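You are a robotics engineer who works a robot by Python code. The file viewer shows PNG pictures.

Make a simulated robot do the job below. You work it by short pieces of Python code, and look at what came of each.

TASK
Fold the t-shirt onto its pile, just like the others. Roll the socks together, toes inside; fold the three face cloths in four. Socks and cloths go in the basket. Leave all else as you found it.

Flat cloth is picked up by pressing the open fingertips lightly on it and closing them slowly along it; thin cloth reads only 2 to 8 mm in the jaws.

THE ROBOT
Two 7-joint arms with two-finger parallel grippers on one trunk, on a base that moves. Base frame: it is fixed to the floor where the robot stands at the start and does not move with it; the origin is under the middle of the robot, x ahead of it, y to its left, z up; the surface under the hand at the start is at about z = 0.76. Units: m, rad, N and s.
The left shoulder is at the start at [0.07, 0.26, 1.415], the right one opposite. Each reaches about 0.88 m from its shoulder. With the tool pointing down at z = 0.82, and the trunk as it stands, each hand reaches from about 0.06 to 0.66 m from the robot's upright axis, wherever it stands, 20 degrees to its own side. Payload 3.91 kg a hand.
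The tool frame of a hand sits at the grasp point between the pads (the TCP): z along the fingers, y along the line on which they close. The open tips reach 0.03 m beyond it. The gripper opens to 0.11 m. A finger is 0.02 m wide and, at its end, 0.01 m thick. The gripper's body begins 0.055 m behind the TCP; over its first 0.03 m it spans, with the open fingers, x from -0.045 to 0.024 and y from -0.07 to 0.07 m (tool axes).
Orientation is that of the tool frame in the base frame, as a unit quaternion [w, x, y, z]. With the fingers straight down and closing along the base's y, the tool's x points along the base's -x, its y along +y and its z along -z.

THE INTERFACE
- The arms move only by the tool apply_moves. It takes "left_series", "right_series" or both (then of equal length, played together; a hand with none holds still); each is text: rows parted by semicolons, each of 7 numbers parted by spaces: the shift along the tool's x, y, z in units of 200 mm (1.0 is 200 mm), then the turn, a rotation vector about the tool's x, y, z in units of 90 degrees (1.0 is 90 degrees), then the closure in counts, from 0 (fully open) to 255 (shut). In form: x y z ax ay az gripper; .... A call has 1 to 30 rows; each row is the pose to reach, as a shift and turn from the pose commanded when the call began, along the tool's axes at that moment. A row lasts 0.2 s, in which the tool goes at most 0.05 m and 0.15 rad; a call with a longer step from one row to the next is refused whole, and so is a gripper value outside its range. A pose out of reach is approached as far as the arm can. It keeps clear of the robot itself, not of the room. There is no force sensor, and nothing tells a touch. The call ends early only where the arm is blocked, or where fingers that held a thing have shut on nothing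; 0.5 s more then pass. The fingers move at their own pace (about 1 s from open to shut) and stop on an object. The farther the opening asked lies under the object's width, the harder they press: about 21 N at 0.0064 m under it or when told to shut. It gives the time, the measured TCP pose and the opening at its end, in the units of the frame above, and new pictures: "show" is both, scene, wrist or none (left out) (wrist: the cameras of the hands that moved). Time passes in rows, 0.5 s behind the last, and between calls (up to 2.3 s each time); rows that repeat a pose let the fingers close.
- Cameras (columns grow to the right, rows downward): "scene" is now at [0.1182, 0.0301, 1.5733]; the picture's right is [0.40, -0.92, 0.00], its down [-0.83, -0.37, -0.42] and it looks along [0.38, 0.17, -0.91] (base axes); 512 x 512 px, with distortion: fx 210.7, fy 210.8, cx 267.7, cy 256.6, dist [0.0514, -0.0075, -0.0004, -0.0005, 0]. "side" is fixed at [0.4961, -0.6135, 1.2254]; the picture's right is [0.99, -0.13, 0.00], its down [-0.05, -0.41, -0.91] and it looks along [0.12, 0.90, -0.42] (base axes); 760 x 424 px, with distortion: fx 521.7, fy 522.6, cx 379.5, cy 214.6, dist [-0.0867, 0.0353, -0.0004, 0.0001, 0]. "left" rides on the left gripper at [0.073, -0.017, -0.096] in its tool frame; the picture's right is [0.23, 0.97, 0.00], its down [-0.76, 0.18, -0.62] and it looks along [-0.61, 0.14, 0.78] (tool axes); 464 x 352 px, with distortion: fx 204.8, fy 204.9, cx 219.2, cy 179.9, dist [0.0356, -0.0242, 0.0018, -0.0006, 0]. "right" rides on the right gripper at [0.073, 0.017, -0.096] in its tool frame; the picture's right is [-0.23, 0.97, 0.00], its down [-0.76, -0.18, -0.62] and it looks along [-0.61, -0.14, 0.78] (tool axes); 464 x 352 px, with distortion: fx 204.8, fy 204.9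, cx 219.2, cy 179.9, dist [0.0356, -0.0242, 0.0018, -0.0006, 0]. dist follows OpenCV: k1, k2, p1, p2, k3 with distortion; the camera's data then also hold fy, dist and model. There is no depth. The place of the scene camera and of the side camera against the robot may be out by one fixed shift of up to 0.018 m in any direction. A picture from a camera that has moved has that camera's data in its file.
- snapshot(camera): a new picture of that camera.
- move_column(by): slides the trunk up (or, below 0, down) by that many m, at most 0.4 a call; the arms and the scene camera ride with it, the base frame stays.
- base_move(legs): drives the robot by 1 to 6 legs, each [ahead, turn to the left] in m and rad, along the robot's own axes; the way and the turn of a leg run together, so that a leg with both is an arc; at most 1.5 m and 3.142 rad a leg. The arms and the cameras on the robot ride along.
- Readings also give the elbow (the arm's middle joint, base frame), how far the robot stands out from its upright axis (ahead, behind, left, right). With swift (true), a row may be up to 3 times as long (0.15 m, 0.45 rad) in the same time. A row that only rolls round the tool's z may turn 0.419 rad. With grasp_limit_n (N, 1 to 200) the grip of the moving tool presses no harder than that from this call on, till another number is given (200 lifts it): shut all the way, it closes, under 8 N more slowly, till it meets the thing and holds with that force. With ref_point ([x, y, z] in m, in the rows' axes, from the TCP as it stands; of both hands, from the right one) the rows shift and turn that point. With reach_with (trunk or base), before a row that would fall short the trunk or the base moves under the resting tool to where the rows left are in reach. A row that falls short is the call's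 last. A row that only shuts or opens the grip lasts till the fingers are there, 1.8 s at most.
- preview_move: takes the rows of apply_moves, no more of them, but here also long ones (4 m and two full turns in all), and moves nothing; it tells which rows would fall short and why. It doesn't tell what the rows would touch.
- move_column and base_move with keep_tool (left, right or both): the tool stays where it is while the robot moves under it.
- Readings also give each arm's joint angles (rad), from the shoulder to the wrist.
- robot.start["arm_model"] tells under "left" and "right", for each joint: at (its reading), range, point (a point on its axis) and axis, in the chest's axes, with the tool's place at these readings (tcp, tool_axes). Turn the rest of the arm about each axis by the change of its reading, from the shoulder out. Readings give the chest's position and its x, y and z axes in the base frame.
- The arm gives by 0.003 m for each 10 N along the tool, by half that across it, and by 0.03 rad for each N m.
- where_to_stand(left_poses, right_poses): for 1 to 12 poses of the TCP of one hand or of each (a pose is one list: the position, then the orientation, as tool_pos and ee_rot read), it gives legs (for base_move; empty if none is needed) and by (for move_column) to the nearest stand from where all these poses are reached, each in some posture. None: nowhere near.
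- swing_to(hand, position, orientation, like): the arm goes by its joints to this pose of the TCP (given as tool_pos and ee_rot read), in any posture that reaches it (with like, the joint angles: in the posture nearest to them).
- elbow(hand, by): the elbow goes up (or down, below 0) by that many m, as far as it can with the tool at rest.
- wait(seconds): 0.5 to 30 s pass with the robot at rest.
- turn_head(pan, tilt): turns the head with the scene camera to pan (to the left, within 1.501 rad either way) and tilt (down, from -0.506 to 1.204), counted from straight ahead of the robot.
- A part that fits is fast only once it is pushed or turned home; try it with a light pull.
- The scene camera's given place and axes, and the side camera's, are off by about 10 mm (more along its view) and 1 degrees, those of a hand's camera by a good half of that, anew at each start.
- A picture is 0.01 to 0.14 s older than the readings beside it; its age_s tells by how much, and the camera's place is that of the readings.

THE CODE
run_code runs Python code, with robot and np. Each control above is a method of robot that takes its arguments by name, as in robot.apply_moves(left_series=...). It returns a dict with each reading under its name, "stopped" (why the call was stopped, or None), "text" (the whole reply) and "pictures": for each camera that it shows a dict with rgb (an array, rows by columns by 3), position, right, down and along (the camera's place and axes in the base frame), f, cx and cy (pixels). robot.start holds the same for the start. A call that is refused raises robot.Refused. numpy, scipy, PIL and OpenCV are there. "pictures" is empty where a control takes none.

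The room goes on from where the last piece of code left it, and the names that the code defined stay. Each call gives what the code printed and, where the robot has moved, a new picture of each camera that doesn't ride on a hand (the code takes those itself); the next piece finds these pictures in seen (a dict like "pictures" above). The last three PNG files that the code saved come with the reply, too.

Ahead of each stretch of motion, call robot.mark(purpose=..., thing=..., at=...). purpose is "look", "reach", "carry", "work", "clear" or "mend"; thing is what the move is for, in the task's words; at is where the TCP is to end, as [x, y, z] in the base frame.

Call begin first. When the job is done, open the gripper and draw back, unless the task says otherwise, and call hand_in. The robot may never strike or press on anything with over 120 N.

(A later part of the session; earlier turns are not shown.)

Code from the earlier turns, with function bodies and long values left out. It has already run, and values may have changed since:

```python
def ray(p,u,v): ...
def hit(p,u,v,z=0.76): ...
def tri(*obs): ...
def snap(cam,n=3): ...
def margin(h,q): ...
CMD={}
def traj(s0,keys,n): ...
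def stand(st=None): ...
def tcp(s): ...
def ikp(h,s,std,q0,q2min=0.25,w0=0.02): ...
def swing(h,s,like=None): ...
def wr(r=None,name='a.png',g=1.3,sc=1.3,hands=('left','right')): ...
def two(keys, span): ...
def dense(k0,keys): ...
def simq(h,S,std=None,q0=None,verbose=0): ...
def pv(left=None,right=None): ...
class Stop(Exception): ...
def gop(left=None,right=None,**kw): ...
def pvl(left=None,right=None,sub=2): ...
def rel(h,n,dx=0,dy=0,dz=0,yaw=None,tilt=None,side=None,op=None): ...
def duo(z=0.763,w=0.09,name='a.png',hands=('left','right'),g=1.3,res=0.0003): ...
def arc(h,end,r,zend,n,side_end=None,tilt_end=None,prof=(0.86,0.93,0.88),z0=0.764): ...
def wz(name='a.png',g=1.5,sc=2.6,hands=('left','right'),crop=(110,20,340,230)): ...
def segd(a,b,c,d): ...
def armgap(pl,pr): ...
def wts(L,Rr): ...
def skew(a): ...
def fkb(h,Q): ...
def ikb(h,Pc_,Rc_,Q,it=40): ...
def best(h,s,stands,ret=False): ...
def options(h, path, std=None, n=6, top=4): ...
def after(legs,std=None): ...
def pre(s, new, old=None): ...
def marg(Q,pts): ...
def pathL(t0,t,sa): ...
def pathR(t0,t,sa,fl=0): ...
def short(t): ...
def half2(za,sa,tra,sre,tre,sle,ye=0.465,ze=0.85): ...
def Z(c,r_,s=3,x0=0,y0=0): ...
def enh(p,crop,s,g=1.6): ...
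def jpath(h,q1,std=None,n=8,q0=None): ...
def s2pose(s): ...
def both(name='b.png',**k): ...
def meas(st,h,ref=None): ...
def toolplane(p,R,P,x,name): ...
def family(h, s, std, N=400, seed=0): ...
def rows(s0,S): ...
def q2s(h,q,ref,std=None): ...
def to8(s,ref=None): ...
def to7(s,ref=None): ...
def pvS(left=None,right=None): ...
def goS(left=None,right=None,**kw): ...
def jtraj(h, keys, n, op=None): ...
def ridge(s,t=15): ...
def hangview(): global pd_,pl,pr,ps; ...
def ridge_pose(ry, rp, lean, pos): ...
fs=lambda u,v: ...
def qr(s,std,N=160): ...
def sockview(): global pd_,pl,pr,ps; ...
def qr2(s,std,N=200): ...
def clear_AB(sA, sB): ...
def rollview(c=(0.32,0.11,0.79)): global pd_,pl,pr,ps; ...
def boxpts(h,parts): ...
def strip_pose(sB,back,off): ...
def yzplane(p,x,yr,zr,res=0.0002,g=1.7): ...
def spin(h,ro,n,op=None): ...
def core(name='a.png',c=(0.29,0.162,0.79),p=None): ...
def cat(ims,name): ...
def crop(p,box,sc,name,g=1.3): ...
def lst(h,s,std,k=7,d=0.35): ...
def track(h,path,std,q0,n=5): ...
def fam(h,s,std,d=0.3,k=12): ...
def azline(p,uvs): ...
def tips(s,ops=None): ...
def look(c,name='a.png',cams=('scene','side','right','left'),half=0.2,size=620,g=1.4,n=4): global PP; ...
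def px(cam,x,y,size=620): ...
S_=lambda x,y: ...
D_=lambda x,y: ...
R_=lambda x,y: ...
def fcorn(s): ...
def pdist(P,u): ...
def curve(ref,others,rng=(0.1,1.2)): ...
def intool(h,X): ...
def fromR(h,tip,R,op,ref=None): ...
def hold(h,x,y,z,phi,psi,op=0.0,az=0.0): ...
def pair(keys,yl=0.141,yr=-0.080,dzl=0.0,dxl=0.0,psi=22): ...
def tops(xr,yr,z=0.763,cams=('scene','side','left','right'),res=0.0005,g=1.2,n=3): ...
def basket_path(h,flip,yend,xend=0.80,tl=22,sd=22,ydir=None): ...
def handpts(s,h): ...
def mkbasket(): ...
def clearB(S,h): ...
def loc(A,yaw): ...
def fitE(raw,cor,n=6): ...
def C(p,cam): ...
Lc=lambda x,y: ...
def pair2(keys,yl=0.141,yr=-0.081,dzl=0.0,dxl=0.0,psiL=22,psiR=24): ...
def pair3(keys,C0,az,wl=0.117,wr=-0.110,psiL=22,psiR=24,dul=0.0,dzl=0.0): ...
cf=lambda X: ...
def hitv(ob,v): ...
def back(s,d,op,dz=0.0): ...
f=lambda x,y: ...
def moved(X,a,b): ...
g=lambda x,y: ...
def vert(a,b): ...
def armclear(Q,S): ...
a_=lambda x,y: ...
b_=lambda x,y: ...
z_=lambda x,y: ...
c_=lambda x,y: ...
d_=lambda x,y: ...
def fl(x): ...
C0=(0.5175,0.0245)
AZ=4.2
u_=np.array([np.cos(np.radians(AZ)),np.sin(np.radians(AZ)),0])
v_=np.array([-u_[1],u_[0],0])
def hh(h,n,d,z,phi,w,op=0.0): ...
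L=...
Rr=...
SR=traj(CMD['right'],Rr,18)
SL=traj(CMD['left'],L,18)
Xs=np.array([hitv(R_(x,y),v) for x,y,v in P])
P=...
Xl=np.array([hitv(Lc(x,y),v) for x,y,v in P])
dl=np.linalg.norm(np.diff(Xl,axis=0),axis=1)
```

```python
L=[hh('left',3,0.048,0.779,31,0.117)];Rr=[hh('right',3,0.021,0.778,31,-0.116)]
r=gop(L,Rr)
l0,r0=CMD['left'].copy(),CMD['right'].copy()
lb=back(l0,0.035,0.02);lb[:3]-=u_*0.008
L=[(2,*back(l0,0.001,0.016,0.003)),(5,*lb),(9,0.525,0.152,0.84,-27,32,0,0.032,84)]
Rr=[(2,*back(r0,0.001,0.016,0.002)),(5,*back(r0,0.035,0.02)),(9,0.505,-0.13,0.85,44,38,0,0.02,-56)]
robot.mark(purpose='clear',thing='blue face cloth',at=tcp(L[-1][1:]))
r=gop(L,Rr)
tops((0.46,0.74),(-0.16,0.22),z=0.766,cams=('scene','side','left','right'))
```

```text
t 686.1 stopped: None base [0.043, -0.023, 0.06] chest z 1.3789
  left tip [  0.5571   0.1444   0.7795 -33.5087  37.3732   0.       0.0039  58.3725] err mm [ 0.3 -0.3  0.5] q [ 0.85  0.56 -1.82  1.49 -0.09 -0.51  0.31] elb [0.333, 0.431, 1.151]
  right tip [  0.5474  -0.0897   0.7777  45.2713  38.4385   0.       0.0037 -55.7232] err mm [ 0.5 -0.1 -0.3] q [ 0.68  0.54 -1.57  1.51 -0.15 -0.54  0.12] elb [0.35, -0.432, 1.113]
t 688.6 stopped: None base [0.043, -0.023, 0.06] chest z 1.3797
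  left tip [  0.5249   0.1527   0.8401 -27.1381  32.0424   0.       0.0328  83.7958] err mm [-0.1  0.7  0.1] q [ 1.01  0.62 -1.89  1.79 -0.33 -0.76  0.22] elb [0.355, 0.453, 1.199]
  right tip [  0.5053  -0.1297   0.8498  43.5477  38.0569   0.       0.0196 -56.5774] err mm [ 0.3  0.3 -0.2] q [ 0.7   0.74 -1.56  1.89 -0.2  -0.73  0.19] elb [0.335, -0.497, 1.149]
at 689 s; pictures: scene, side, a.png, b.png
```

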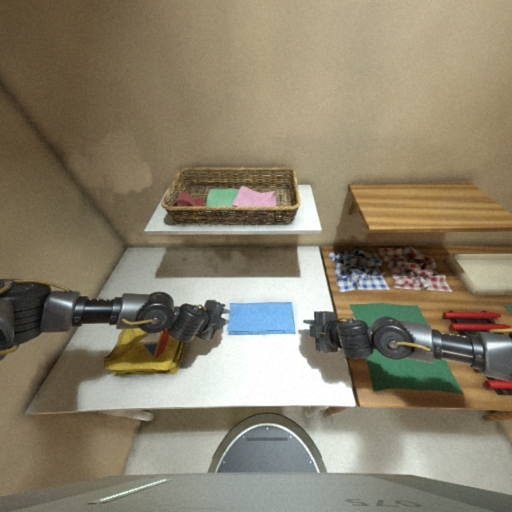

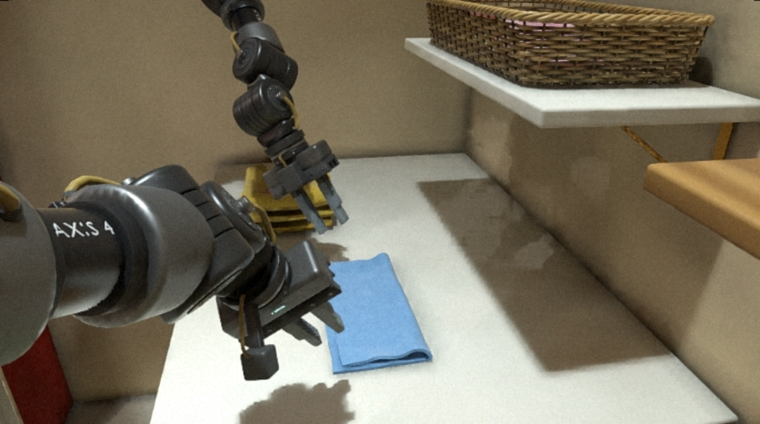

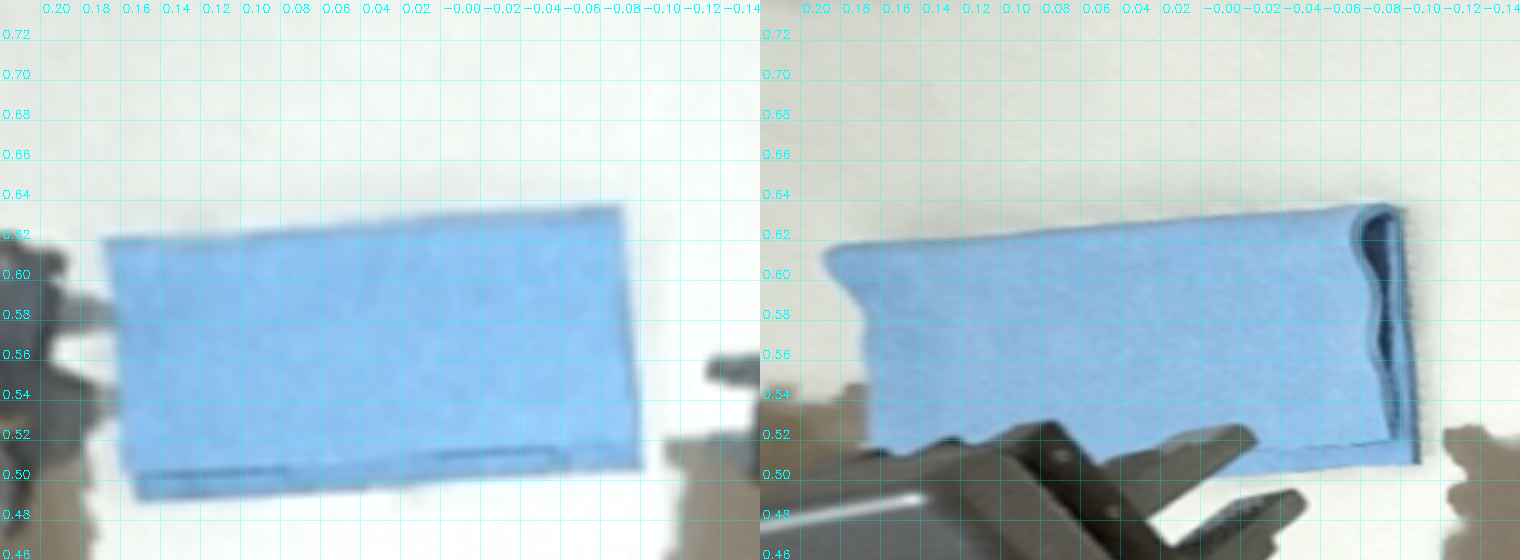

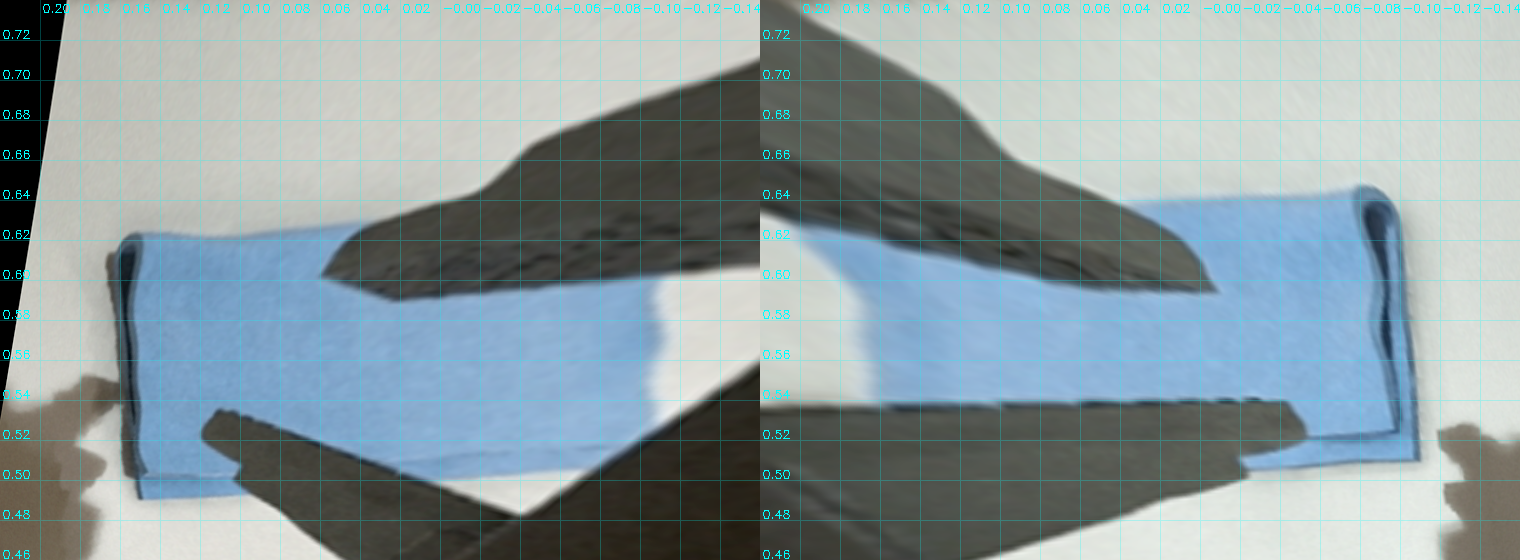

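```python
pc=np.array([0.565,0.0225])
L=[(11,pc[0]-0.008,pc[1],0.80,4.2,20,0,0.056,180),(14,pc[0],pc[1],0.7672,4.2,20,0,0.056,180)]
Rr=[(14,0.43,-0.25,0.93,40,38,0,0.04,-56)]
print(pv(L,Rr));SL=traj(CMD['left'],L,14);SR=traj(CMD['right'],Rr,14);Q=simq('left',SL,verbose=7);print(min(clear_AB(a,b) for a,b in zip(SR,SL)))
robot.mark(purpose='reach',thing='blue face cloth',at=tcp(SL[-1]))
r=gop(L,Rr)
```

```text
step too long left [0.018 0.151]
l 7 [ 1.15  0.11 -2.    1.47 -0.88 -0.74 -0.03] 0.0 elb [0.44 0.28 1.21] wr [0.46 0.06 1.02]
l 14 [ 1.09 -0.09 -2.12  1.07 -0.79 -0.52 -0.37] 0.0 elb [0.42 0.2  1.19] wr [0.49 0.02 0.97]
0.1691308147241633
Traceback (most recent call last):
  File "code357", line 6, in <module>
    r=gop(L,Rr)
  File "code24", line 13, in gop
    if t!='every row is in reach': raise Stop(t)
                                   ^^^^^^^^^^^^^
Stop: step too long left [0.018 0.151]
at 689 s; pictures: none, as the robot has not moved
```

```python
L=[(12,pc[0]-0.008,pc[1],0.80,4.2,20,0,0.056,180),(15,pc[0],pc[1],0.7672,4.2,20,0,0.056,180)]
Rr=[(15,0.43,-0.25,0.93,40,38,0,0.04,-56)]
r=gop(L,Rr)
```

```text
t 692.2 stopped: None base [0.043, -0.023, 0.06] chest z 1.3783
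  left tip [  0.5642   0.0226   0.769    3.9653  19.943    0.       0.0557 180.0074] err mm [-0.8  0.1  1.8] q [ 1.1  -0.09 -2.12  1.08 -0.8  -0.52 -0.37] elb [0.426, 0.202, 1.195]
  right tip [  0.4298  -0.2502   0.9305  39.4352  37.984    0.       0.0386 -56.3923] err mm [-0.2 -0.2  0.5] q [ 0.63  1.17 -1.56  2.3  -0.1  -0.76  0.16] elb [0.252, -0.608, 1.236]
at 692 s; pictures: scene, side
```

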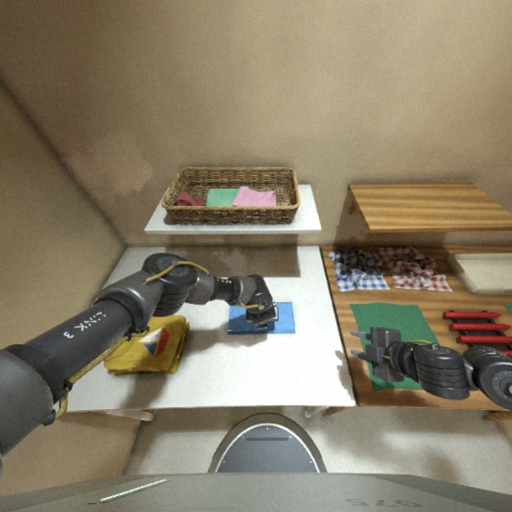

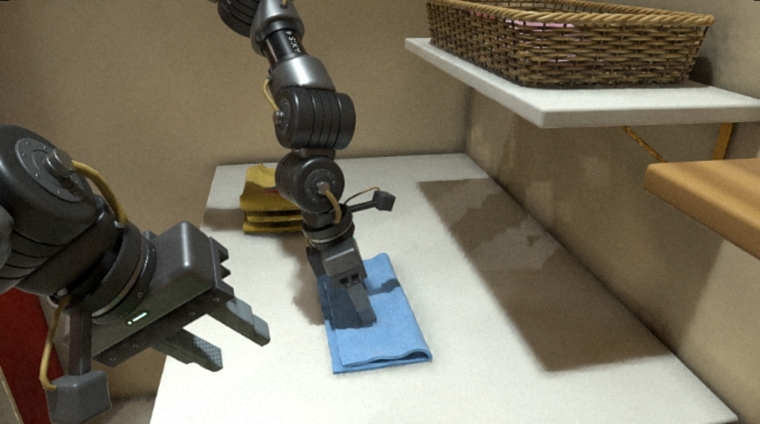

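```python
robot.mark(purpose='work',thing='blue face cloth',at=tcp(CMD['left']))
s=CMD['left'].copy();s[2]=0.7668;S=np.array([s]*9);S[:,6]=[0.048,0.040,0.032,0.024,0.016,0.008,0,0,0]
r=goS(S,None)
look([0.565,0.0225,0.78],half=0.15,size=760,n=2,cams=('side','left'))
```

```text
t 695.4 stopped: None base [0.043, -0.023, 0.06] chest z 1.3782
  left tip [  0.5653   0.0232   0.7686   3.6831  20.0515   0.       0.0125 179.6089] err mm [0.3 0.7 1.8] q [ 1.1  -0.09 -2.12  1.08 -0.79 -0.53 -0.37] elb [0.426, 0.202, 1.194]
  right tip [  0.4298  -0.2503   0.9306  39.4802  38.009    0.       0.0386 -56.4373] err mm [-0.2 -0.3  0.6] q [ 0.63  1.17 -1.56  2.3  -0.1  -0.76  0.16] elb [0.252, -0.608, 1.236]
side box (265, 200, 467, 402) scale 3.762
left box (21, -47, 421, 353) scale 1.9
at 695 s; pictures: scene, side, a.png
```

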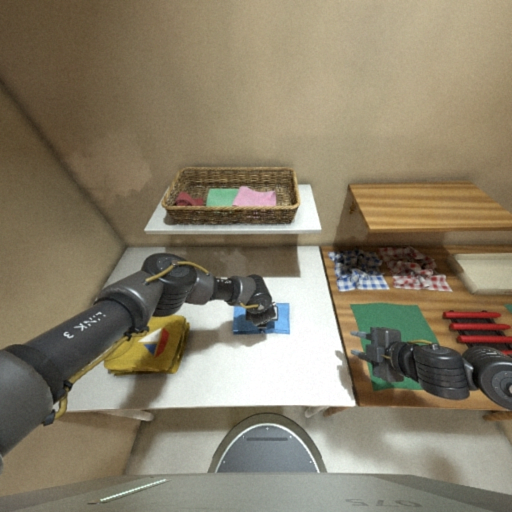

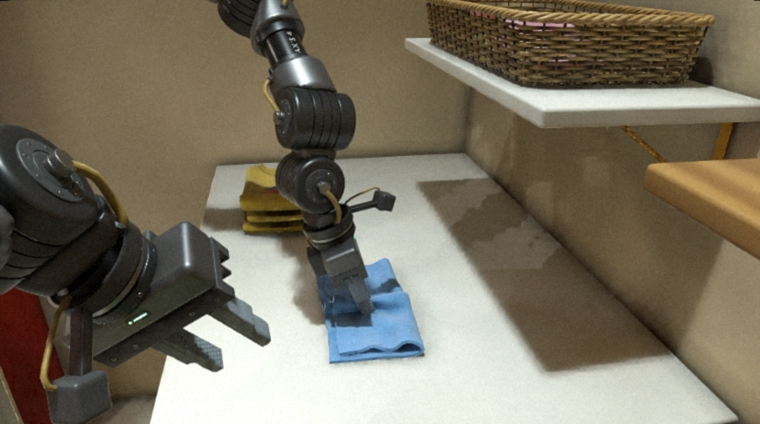

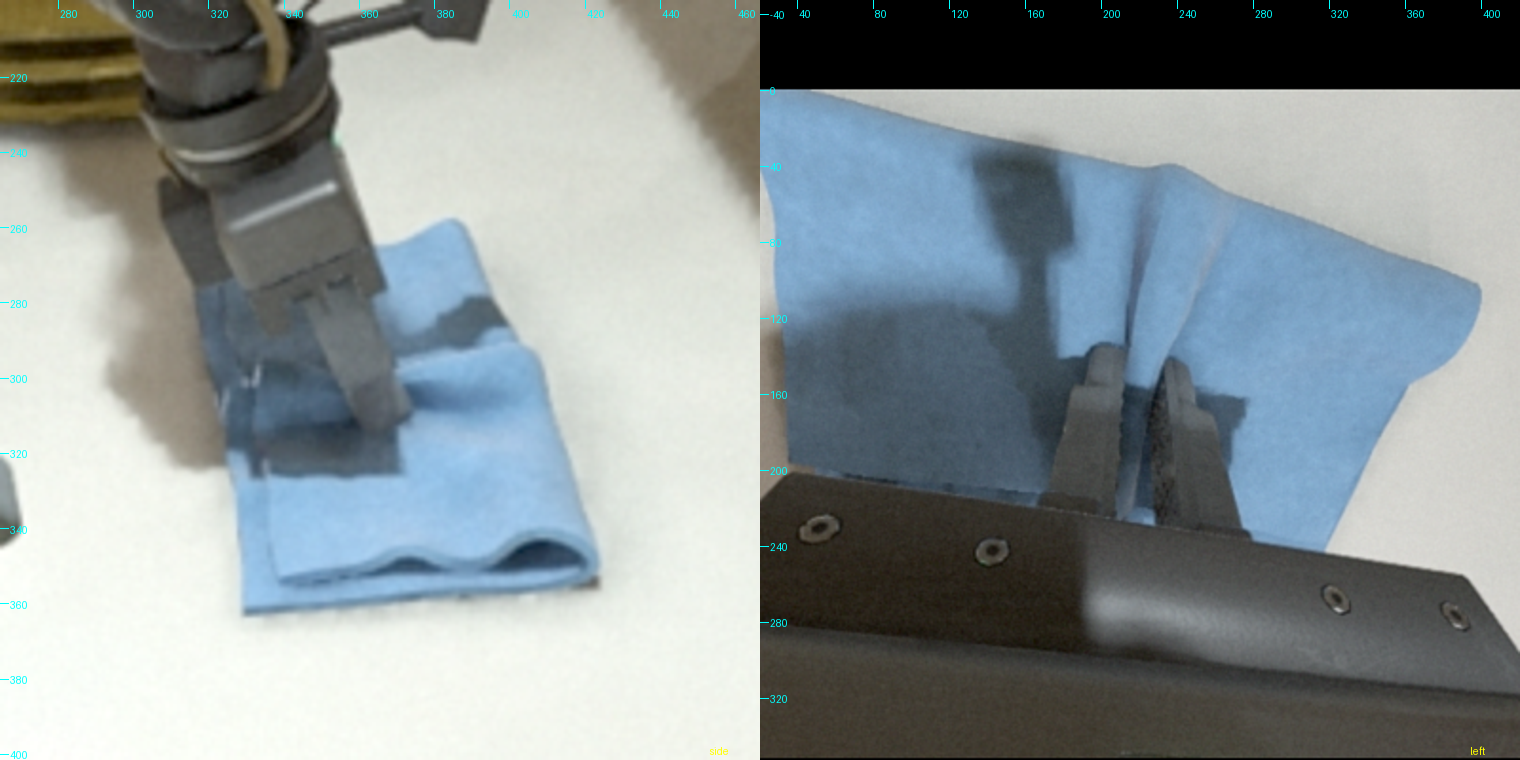

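```python
CMD['left']=to7(CMD['left'],[0,0,0,184,0,0,0]);CMD['left'][6]=0
K=[(3,pc[0],pc[1],0.80,184.2,-20,0,0),(9,0.568,0.03,0.925,184,-20,8,0),(16,0.578,0.05,1.16,183,-22,26,0),(22,0.605,0.068,1.34,183,-24,36,0),(28,0.785,0.075,1.34,183,-22,39,0),(30,0.803,0.075,1.325,183,-21,39,0)]
print(pv(K,None));S=traj(CMD['left'],K,30);simq('left',S,verbose=6);print(clearB(S,'left').min())
robot.mark(purpose='carry',thing='blue face cloth',at=tcp([0.80,0.208,1.166,183,-19,17,0]))
r=gop(K,None)
look([0.81,0.09,1.22],half=0.15,size=760,n=1,cams=('scene','left'))
```

```text
every row is in reach
l 6 [ 1.26  0.02 -2.01  1.4  -0.96 -0.57 -0.22] 0.0 elb [0.45 0.24 1.25] wr [0.49 0.03 1.06]
l 12 [ 1.52  0.27 -1.83  1.85 -1.02 -0.46 -0.14] 0.0 elb [0.46 0.34 1.35] wr [0.49 0.09 1.22]
l 18 [ 1.82  0.53 -1.58  2.01 -1.02 -0.08 -0.16] 0.0 elb [0.42 0.43 1.46] wr [0.5  0.16 1.41]
l 24 [ 1.92  0.54 -1.52  1.66 -1.    0.23 -0.4 ] 0.0 elb [0.4  0.43 1.5 ] wr [0.58 0.2  1.5 ]
l 30 [ 1.9   0.12 -1.84  0.62 -0.93  0.77 -0.84] 0.0 elb [0.46 0.28 1.49] wr [0.73 0.21 1.48]
0.06045863001766096
t 701.9 stopped: None base [0.043, -0.023, 0.06] chest z 1.3792
  left tip [  0.8033   0.0747   1.3248 182.925  -20.9921  38.924    0.0108] err mm [ 0.3 -0.3 -0.2] q [ 1.9   0.13 -1.85  0.64 -0.92  0.76 -0.82] elb [0.456, 0.282, 1.495]
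  right tip [  0.4303  -0.2503   0.9299  39.6093  37.9682   0.       0.0386 -56.2181] err mm [ 0.3 -0.3 -0.1] q [ 0.63  1.17 -1.56  2.3  -0.09 -0.75  0.15] elb [0.2511, -0.607, 1.237]
scene box (196, 131, 290, 225) scale 8.085
left box (-13, -26, 289, 276) scale 2.517
at 703 s; pictures: scene, side, a.png
```

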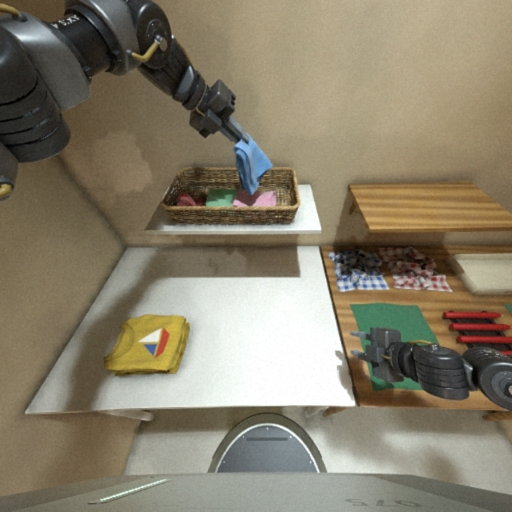

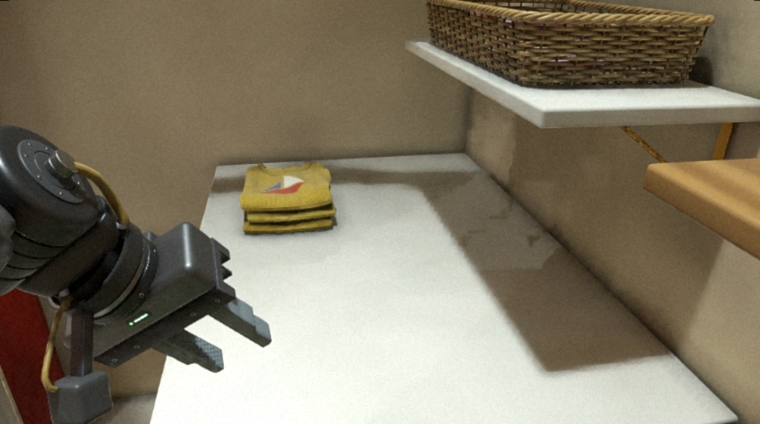

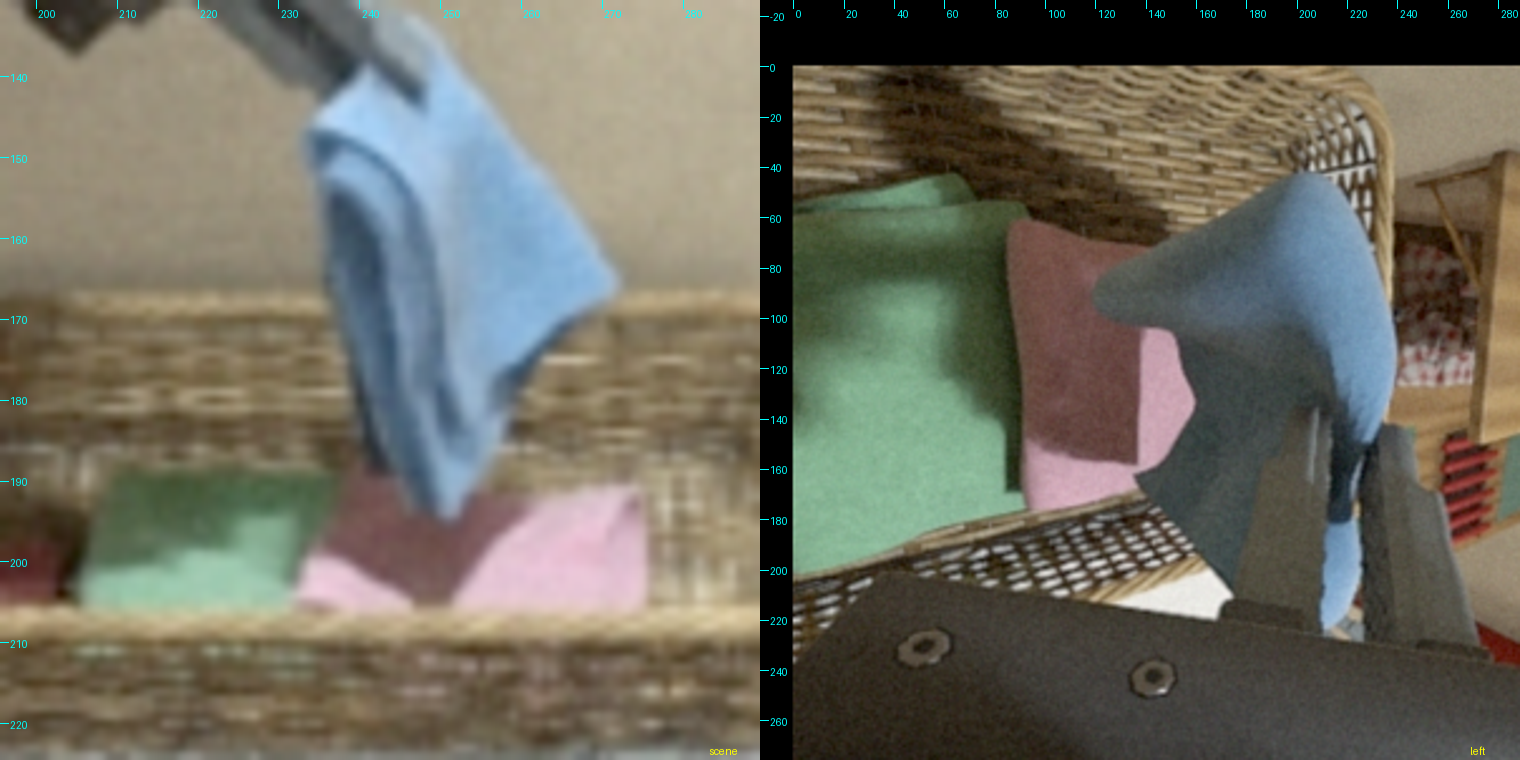

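```python
print('near left',tri(S_(378,472),Lc(1135,477)))
for z in(1.205,1.215,1.225): print(z,[hit(*Lc(x,y),z) for x,y in((1135,477),(1196,402),(1165,330),(1093,295))])
for x in(0.74,0.75):
    for ob in (S_(378,472),S_(415,500),S_(450,518)):
        p,a,b=ob;d=ray(p,a,b);o_=np.array(p['position']);print(x,o_+d*(x-o_[0])/d[0])
p,a,b=S_(620,283);d=ray(p,a,b);o_=np.array(p['position']);print('far right',o_+d*(0.85-o_[0])/d[0])
```

```text
near left (array([0.7694, 0.0921, 1.2082]), [array([-0.4,  0.1]), array([ 1. , -0.4])])
1.205 [array([0.7682, 0.0921, 1.205 ]), array([0.7985, 0.0615, 1.205 ]), array([0.8288, 0.0729, 1.205 ]), array([0.8405, 0.0994, 1.205 ])]
1.215 [array([0.771 , 0.0954, 1.215 ]), array([0.8   , 0.0662, 1.215 ]), array([0.8289, 0.077 , 1.215 ]), array([0.8402, 0.1024, 1.215 ])]
1.225 [array([0.7739, 0.0987, 1.225 ]), array([0.8015, 0.0709, 1.225 ]), array([0.8291, 0.0812, 1.225 ]), array([0.8398, 0.1054, 1.225 ])]
0.74 [0.74   0.0854 1.2267]
0.74 [0.74   0.073  1.2159]
0.74 [0.74   0.0608 1.2089]
0.75 [0.75   0.0873 1.2206]
0.75 [0.75   0.0747 1.2096]
0.75 [0.75   0.0622 1.2024]
far right [0.85   0.0031 1.2432]
at 703 s; pictures: none, as the robot has not moved
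```

```python
K=[(3,0.803,0.086,1.275,183,-21,39,0),(5,0.803,0.098,1.257,183,-21,38,0),(8,0.803,0.140,1.234,183,-20,34,0),(11,0.802,0.188,1.197,183,-19,25,0),(14,0.801,0.212,1.171,183,-19,17,0)]
S=traj(CMD['left'],K,14);print(clearB(S,'left').min())
r=gop(K,None)
look([0.81,0.14,1.16],half=0.14,size=760,n=2,cams=('scene','left'))
```

```text
0.028609134876695044
t 706.3 stopped: None base [0.043, -0.023, 0.06] chest z 1.3792
  left tip [  0.801    0.2117   1.1708 182.799  -18.8004  16.7894   0.0108] err mm [-0.  -0.3 -0.2] q [ 1.78  0.24 -2.01  0.77 -0.97  0.49 -0.91] elb [0.461, 0.326, 1.446]
  right tip [  0.4301  -0.2503   0.9301  39.4204  38.1189   0.       0.0386 -56.3258] err mm [ 0.1 -0.3  0.1] q [ 0.63  1.17 -1.56  2.3  -0.09 -0.75  0.15] elb [0.2511, -0.607, 1.237]
scene box (189, 153, 271, 235) scale 9.268
left box (130, -22, 460, 308) scale 2.303
at 706 s; pictures: scene, side, a.png
```

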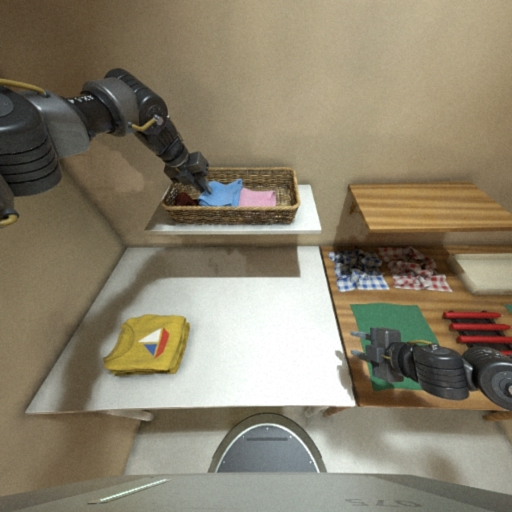

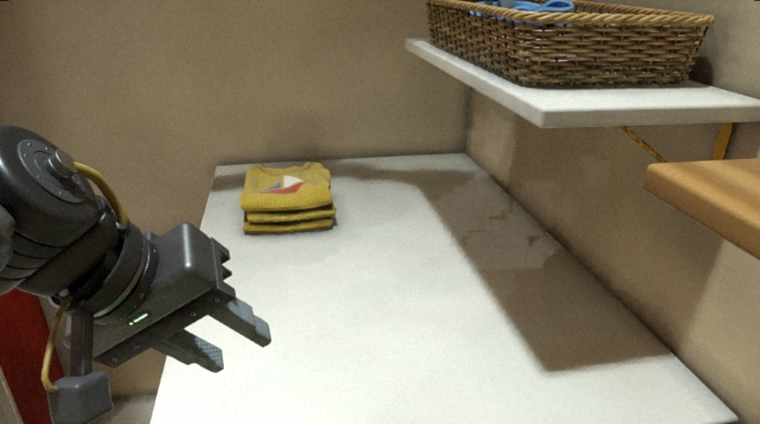

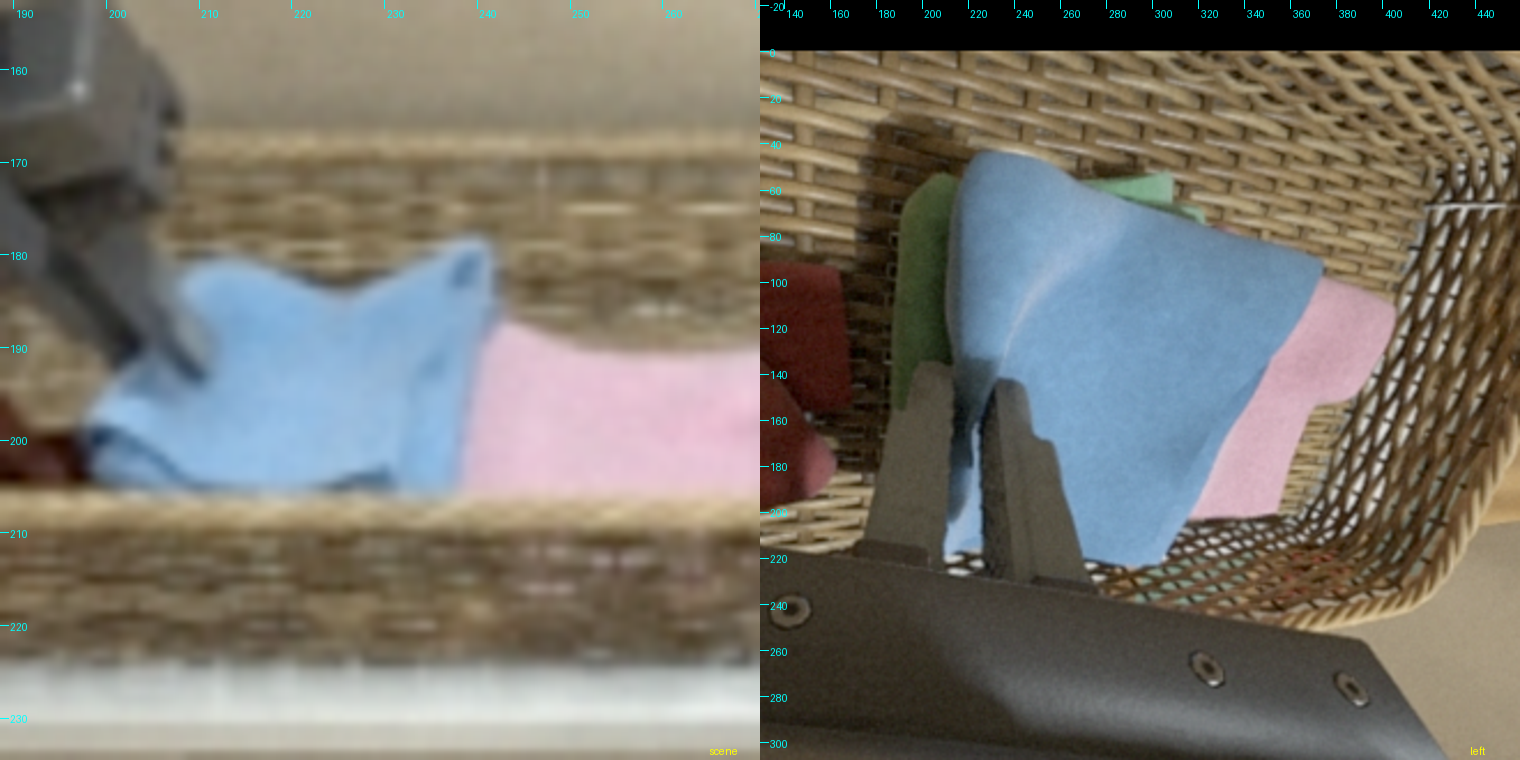

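```python
print(CMD)
import inspect
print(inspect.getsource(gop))
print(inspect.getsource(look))
look([0.81,0.14,1.16],half=0.16,size=760,cams=('scene','left'))
```

```text
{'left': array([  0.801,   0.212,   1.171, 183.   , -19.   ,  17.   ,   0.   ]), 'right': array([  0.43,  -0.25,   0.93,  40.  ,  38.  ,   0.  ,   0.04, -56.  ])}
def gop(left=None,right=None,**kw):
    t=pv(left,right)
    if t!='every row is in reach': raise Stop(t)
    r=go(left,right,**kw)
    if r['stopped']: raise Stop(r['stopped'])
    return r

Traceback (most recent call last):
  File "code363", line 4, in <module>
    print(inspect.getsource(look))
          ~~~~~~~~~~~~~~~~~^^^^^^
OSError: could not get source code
at 706 s; pictures: none, as the robot has not moved
```

```python
look([0.81,0.14,1.16],half=0.16,size=760,cams=('scene','left'))
```

```text
scene box (183, 147, 277, 241) scale 8.085
left box (107, -45, 483, 331) scale 2.021
at 706 s; pictures: a.png
```

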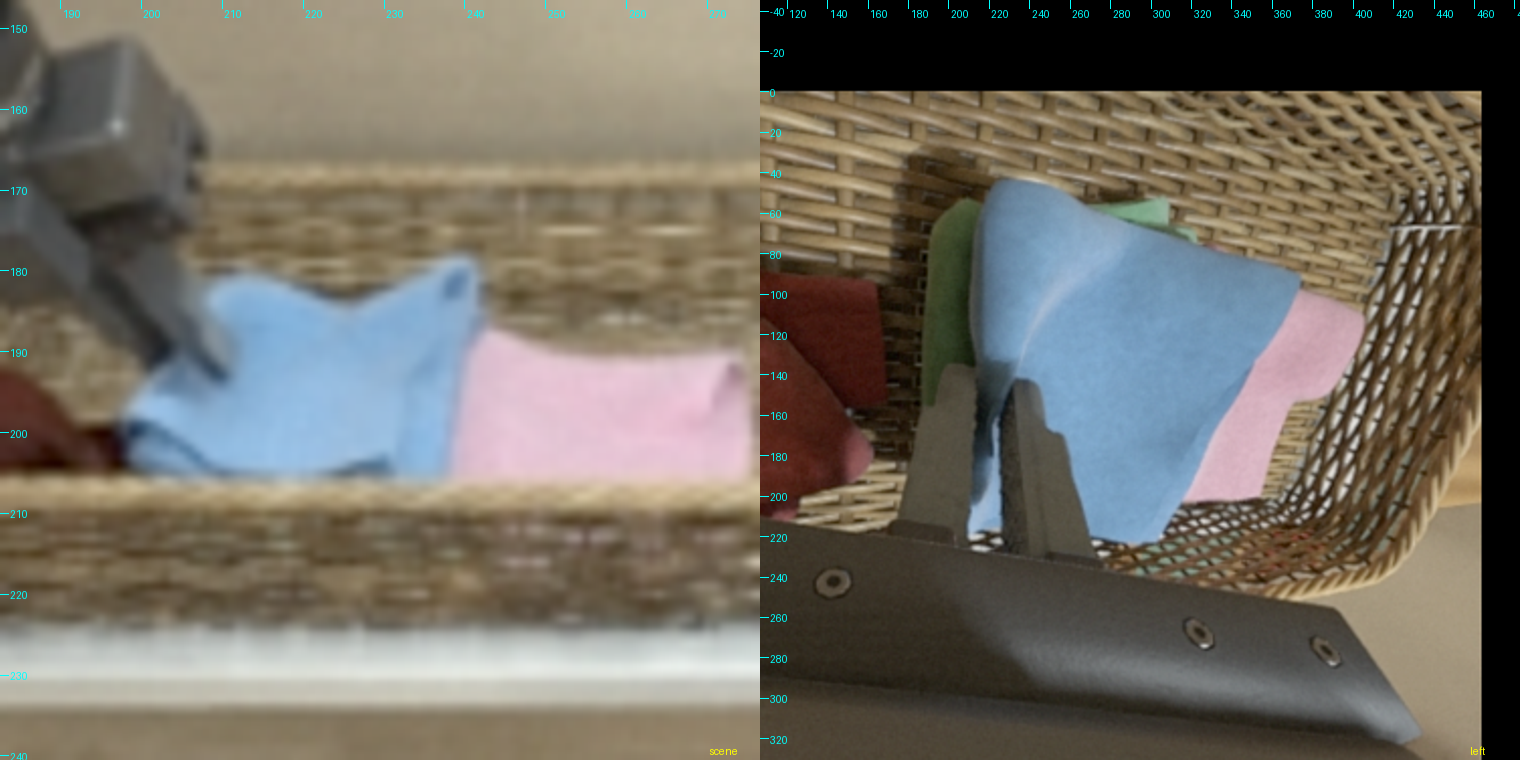

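```python
L=[(2,0.801,0.213,1.165,183,-19,17,0.0),(5,0.801,0.215,1.168,183,-20,17,0.028),(8,0.797,0.217,1.208,183,-20,17,0.03),(12,0.780,0.215,1.262,183,-22,17,0.03)]
print(pv(L,None))
S=traj(CMD['left'],L,12)
print(clearB(S,'left'))
print(np.round(S,3))
```

```text
every row is in reach
[0.0258 0.0237 0.0233 0.0231 0.0236 0.0295 0.0431 0.058  0.0726 0.085  0.088  0.0903]
[[  0.801   0.212   1.168 183.    -19.     17.      0.   ]
 [  0.801   0.213   1.165 183.    -19.     17.      0.   ]
 [  0.801   0.214   1.165 183.    -19.259  17.      0.007]
 [  0.801   0.214   1.166 183.    -19.741  17.      0.02 ]
 [  0.801   0.215   1.168 183.    -20.     17.      0.028]
 [  0.8     0.216   1.176 183.    -20.     17.      0.029]
 [  0.799   0.217   1.192 183.    -20.     17.      0.03 ]
 [  0.797   0.217   1.208 183.    -20.     17.      0.03 ]
 [  0.793   0.217   1.223 183.    -20.283  17.      0.03 ]
 [  0.788   0.216   1.24  183.    -20.921  17.      0.03 ]
 [  0.783   0.215   1.255 183.    -21.599  17.      0.03 ]
 [  0.78    0.215   1.262 183.    -22.     17.      0.03 ]]
at 706 s; pictures: scene, side
```

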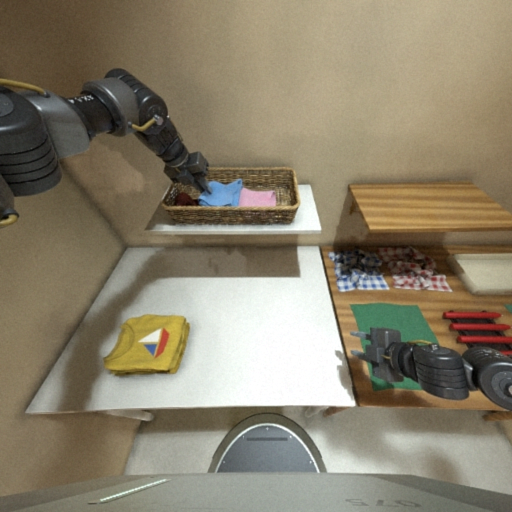

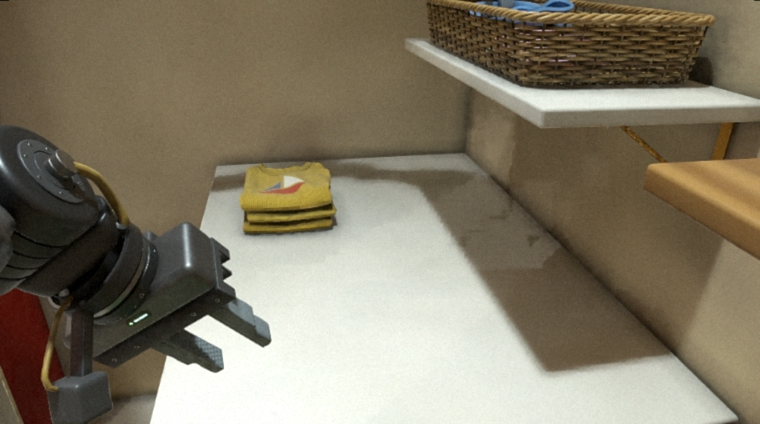

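```python
robot.mark(purpose='clear',thing='blue face cloth',at=[0.785,0.21,1.29])
r=gop(L,None)
look([0.81,0.14,1.16],half=0.16,size=760,cams=('scene','left'))
```

```text
t 709.2 stopped: None base [0.043, -0.023, 0.06] chest z 1.3792
  left tip [  0.7796   0.2148   1.262  182.9169 -21.8339  16.8394   0.0308] err mm [-0.4 -0.2  0. ] q [ 1.94  0.34 -1.92  0.97 -1.07  0.42 -0.85] elb [0.435, 0.36, 1.502]
  right tip [  0.4303  -0.2503   0.9301  39.4204  38.1189   0.       0.0386 -56.3258] err mm [ 0.3 -0.3  0.1] q [ 0.63  1.17 -1.56  2.3  -0.09 -0.75  0.15] elb [0.2511, -0.607, 1.237]
scene box (183, 147, 277, 241) scale 8.085
left box (120, -17, 382, 245) scale 2.901
at 709 s; pictures: scene, side, a.png
```

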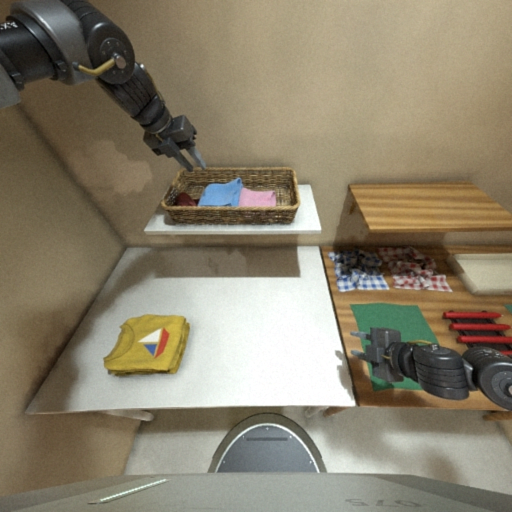

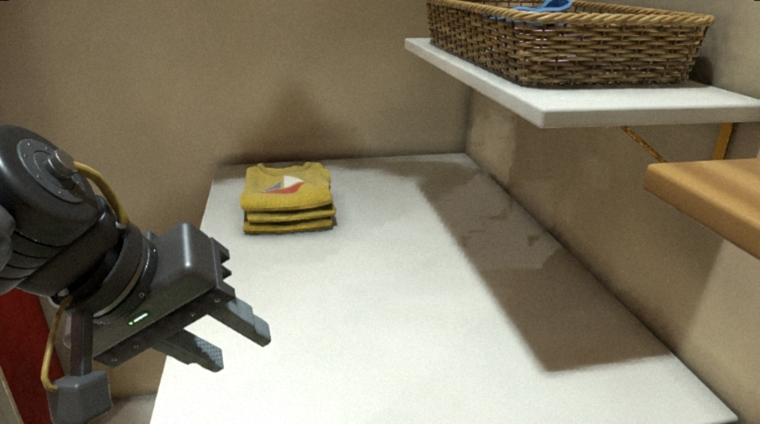

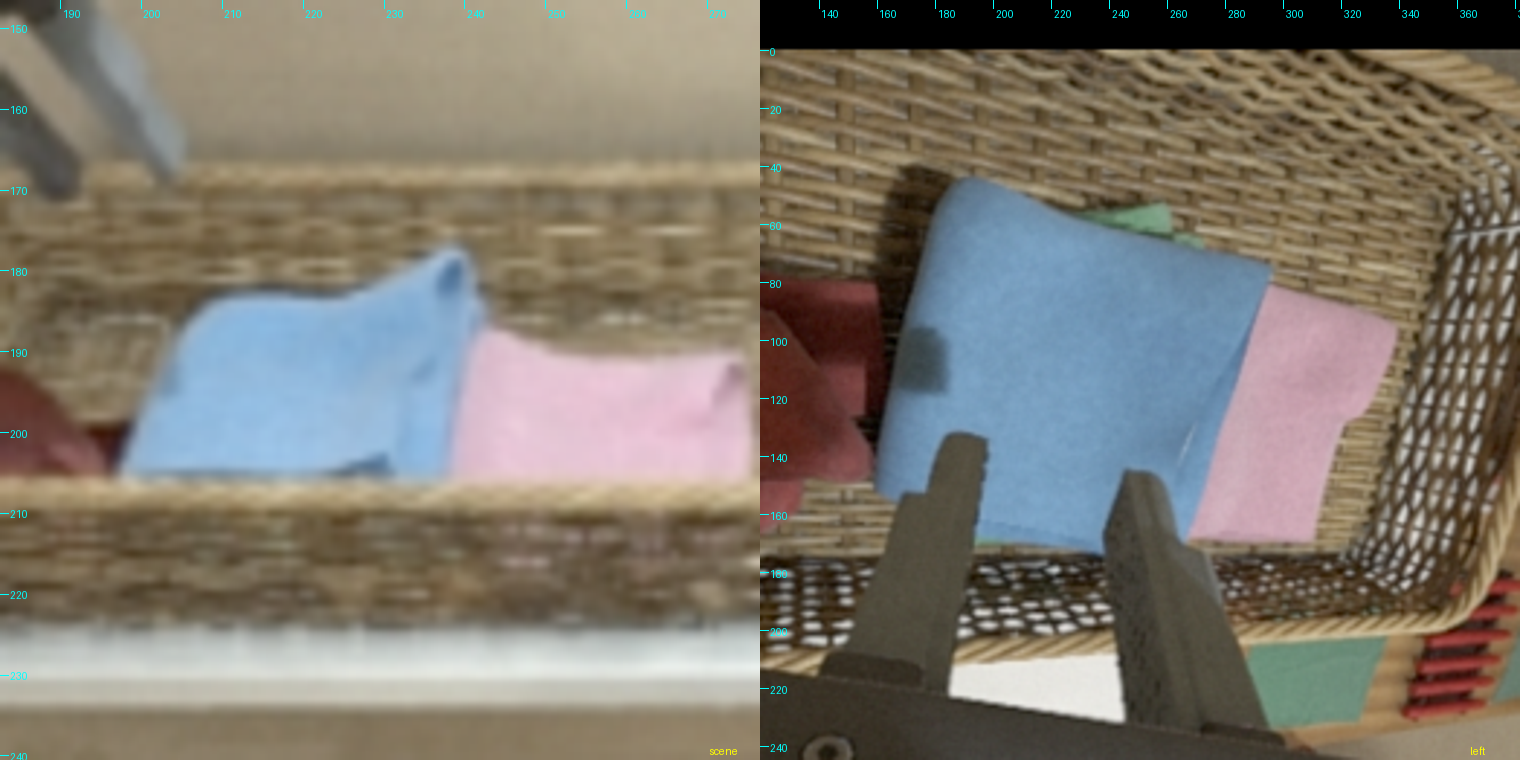

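```python
print('far right top',tri(S_(462,247),Lc(1271,266)))
print('far left',tri(S_(215,303),Lc(965,180)))
print('pink far right',tri(S_(740,365),Lc(1396,325)))
p=snap('side',4)
from PIL import Image
im=Image.fromarray(p['rgb'] if isinstance(p,dict) else p).crop((420,0,720,100)).resize((1500,500),Image.LANCZOS); im.save('b.png')
for cam in ['side']:
    pp=PP[cam]
    for (u,v) in [(570,2),(560,0),(545,5),(520,8)]:
        for y in (0.11,):
            a=hit(pp,u,v,1.19); 
            o=np.array(pp['position']); d=np.array(a)-o if len(a)==3 else np.r_[a,1.19]-o
            print(u,v,np.round(o+d*(y-o[1])/d[1],3))
```

```text
far right top (array([0.8567, 0.1139, 1.196 ]), [array([-0.6,  0.7]), array([ 3. , -1.3])])
far left (array([0.8622, 0.2231, 1.1668]), [array([ 0., -0.]), array([-0.1,  0. ])])
pink far right (array([ 0.8589, -0.0043,  1.1458]), [array([-0.,  0.]), array([ 0.1, -0. ])])
Traceback (most recent call last):
  File "code367", line 8, in <module>
    pp=PP[cam]
       ~~^^^^^
KeyError: 'side'
at 709 s; pictures: b.png
```

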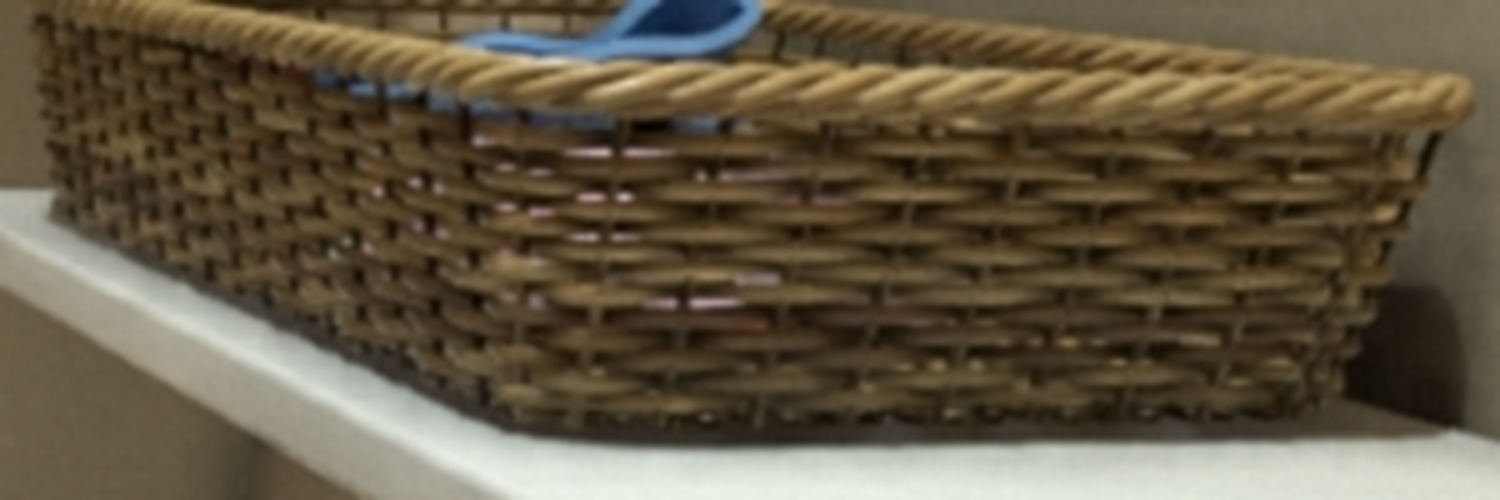

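```python
print(PP.keys())
look([0.83,0.12,1.18],half=0.08,size=700,n=6,cams=('scene','left','side'))
```

```text
dict_keys(['scene', 'scene_map', 'left', 'left_map'])
scene box (206, 156, 266, 216) scale 11.667
left box (208, 29, 348, 169) scale 5.0
side box (488, -51, 604, 65) scale 6.034
at 709 s; pictures: a.png, b.png
```

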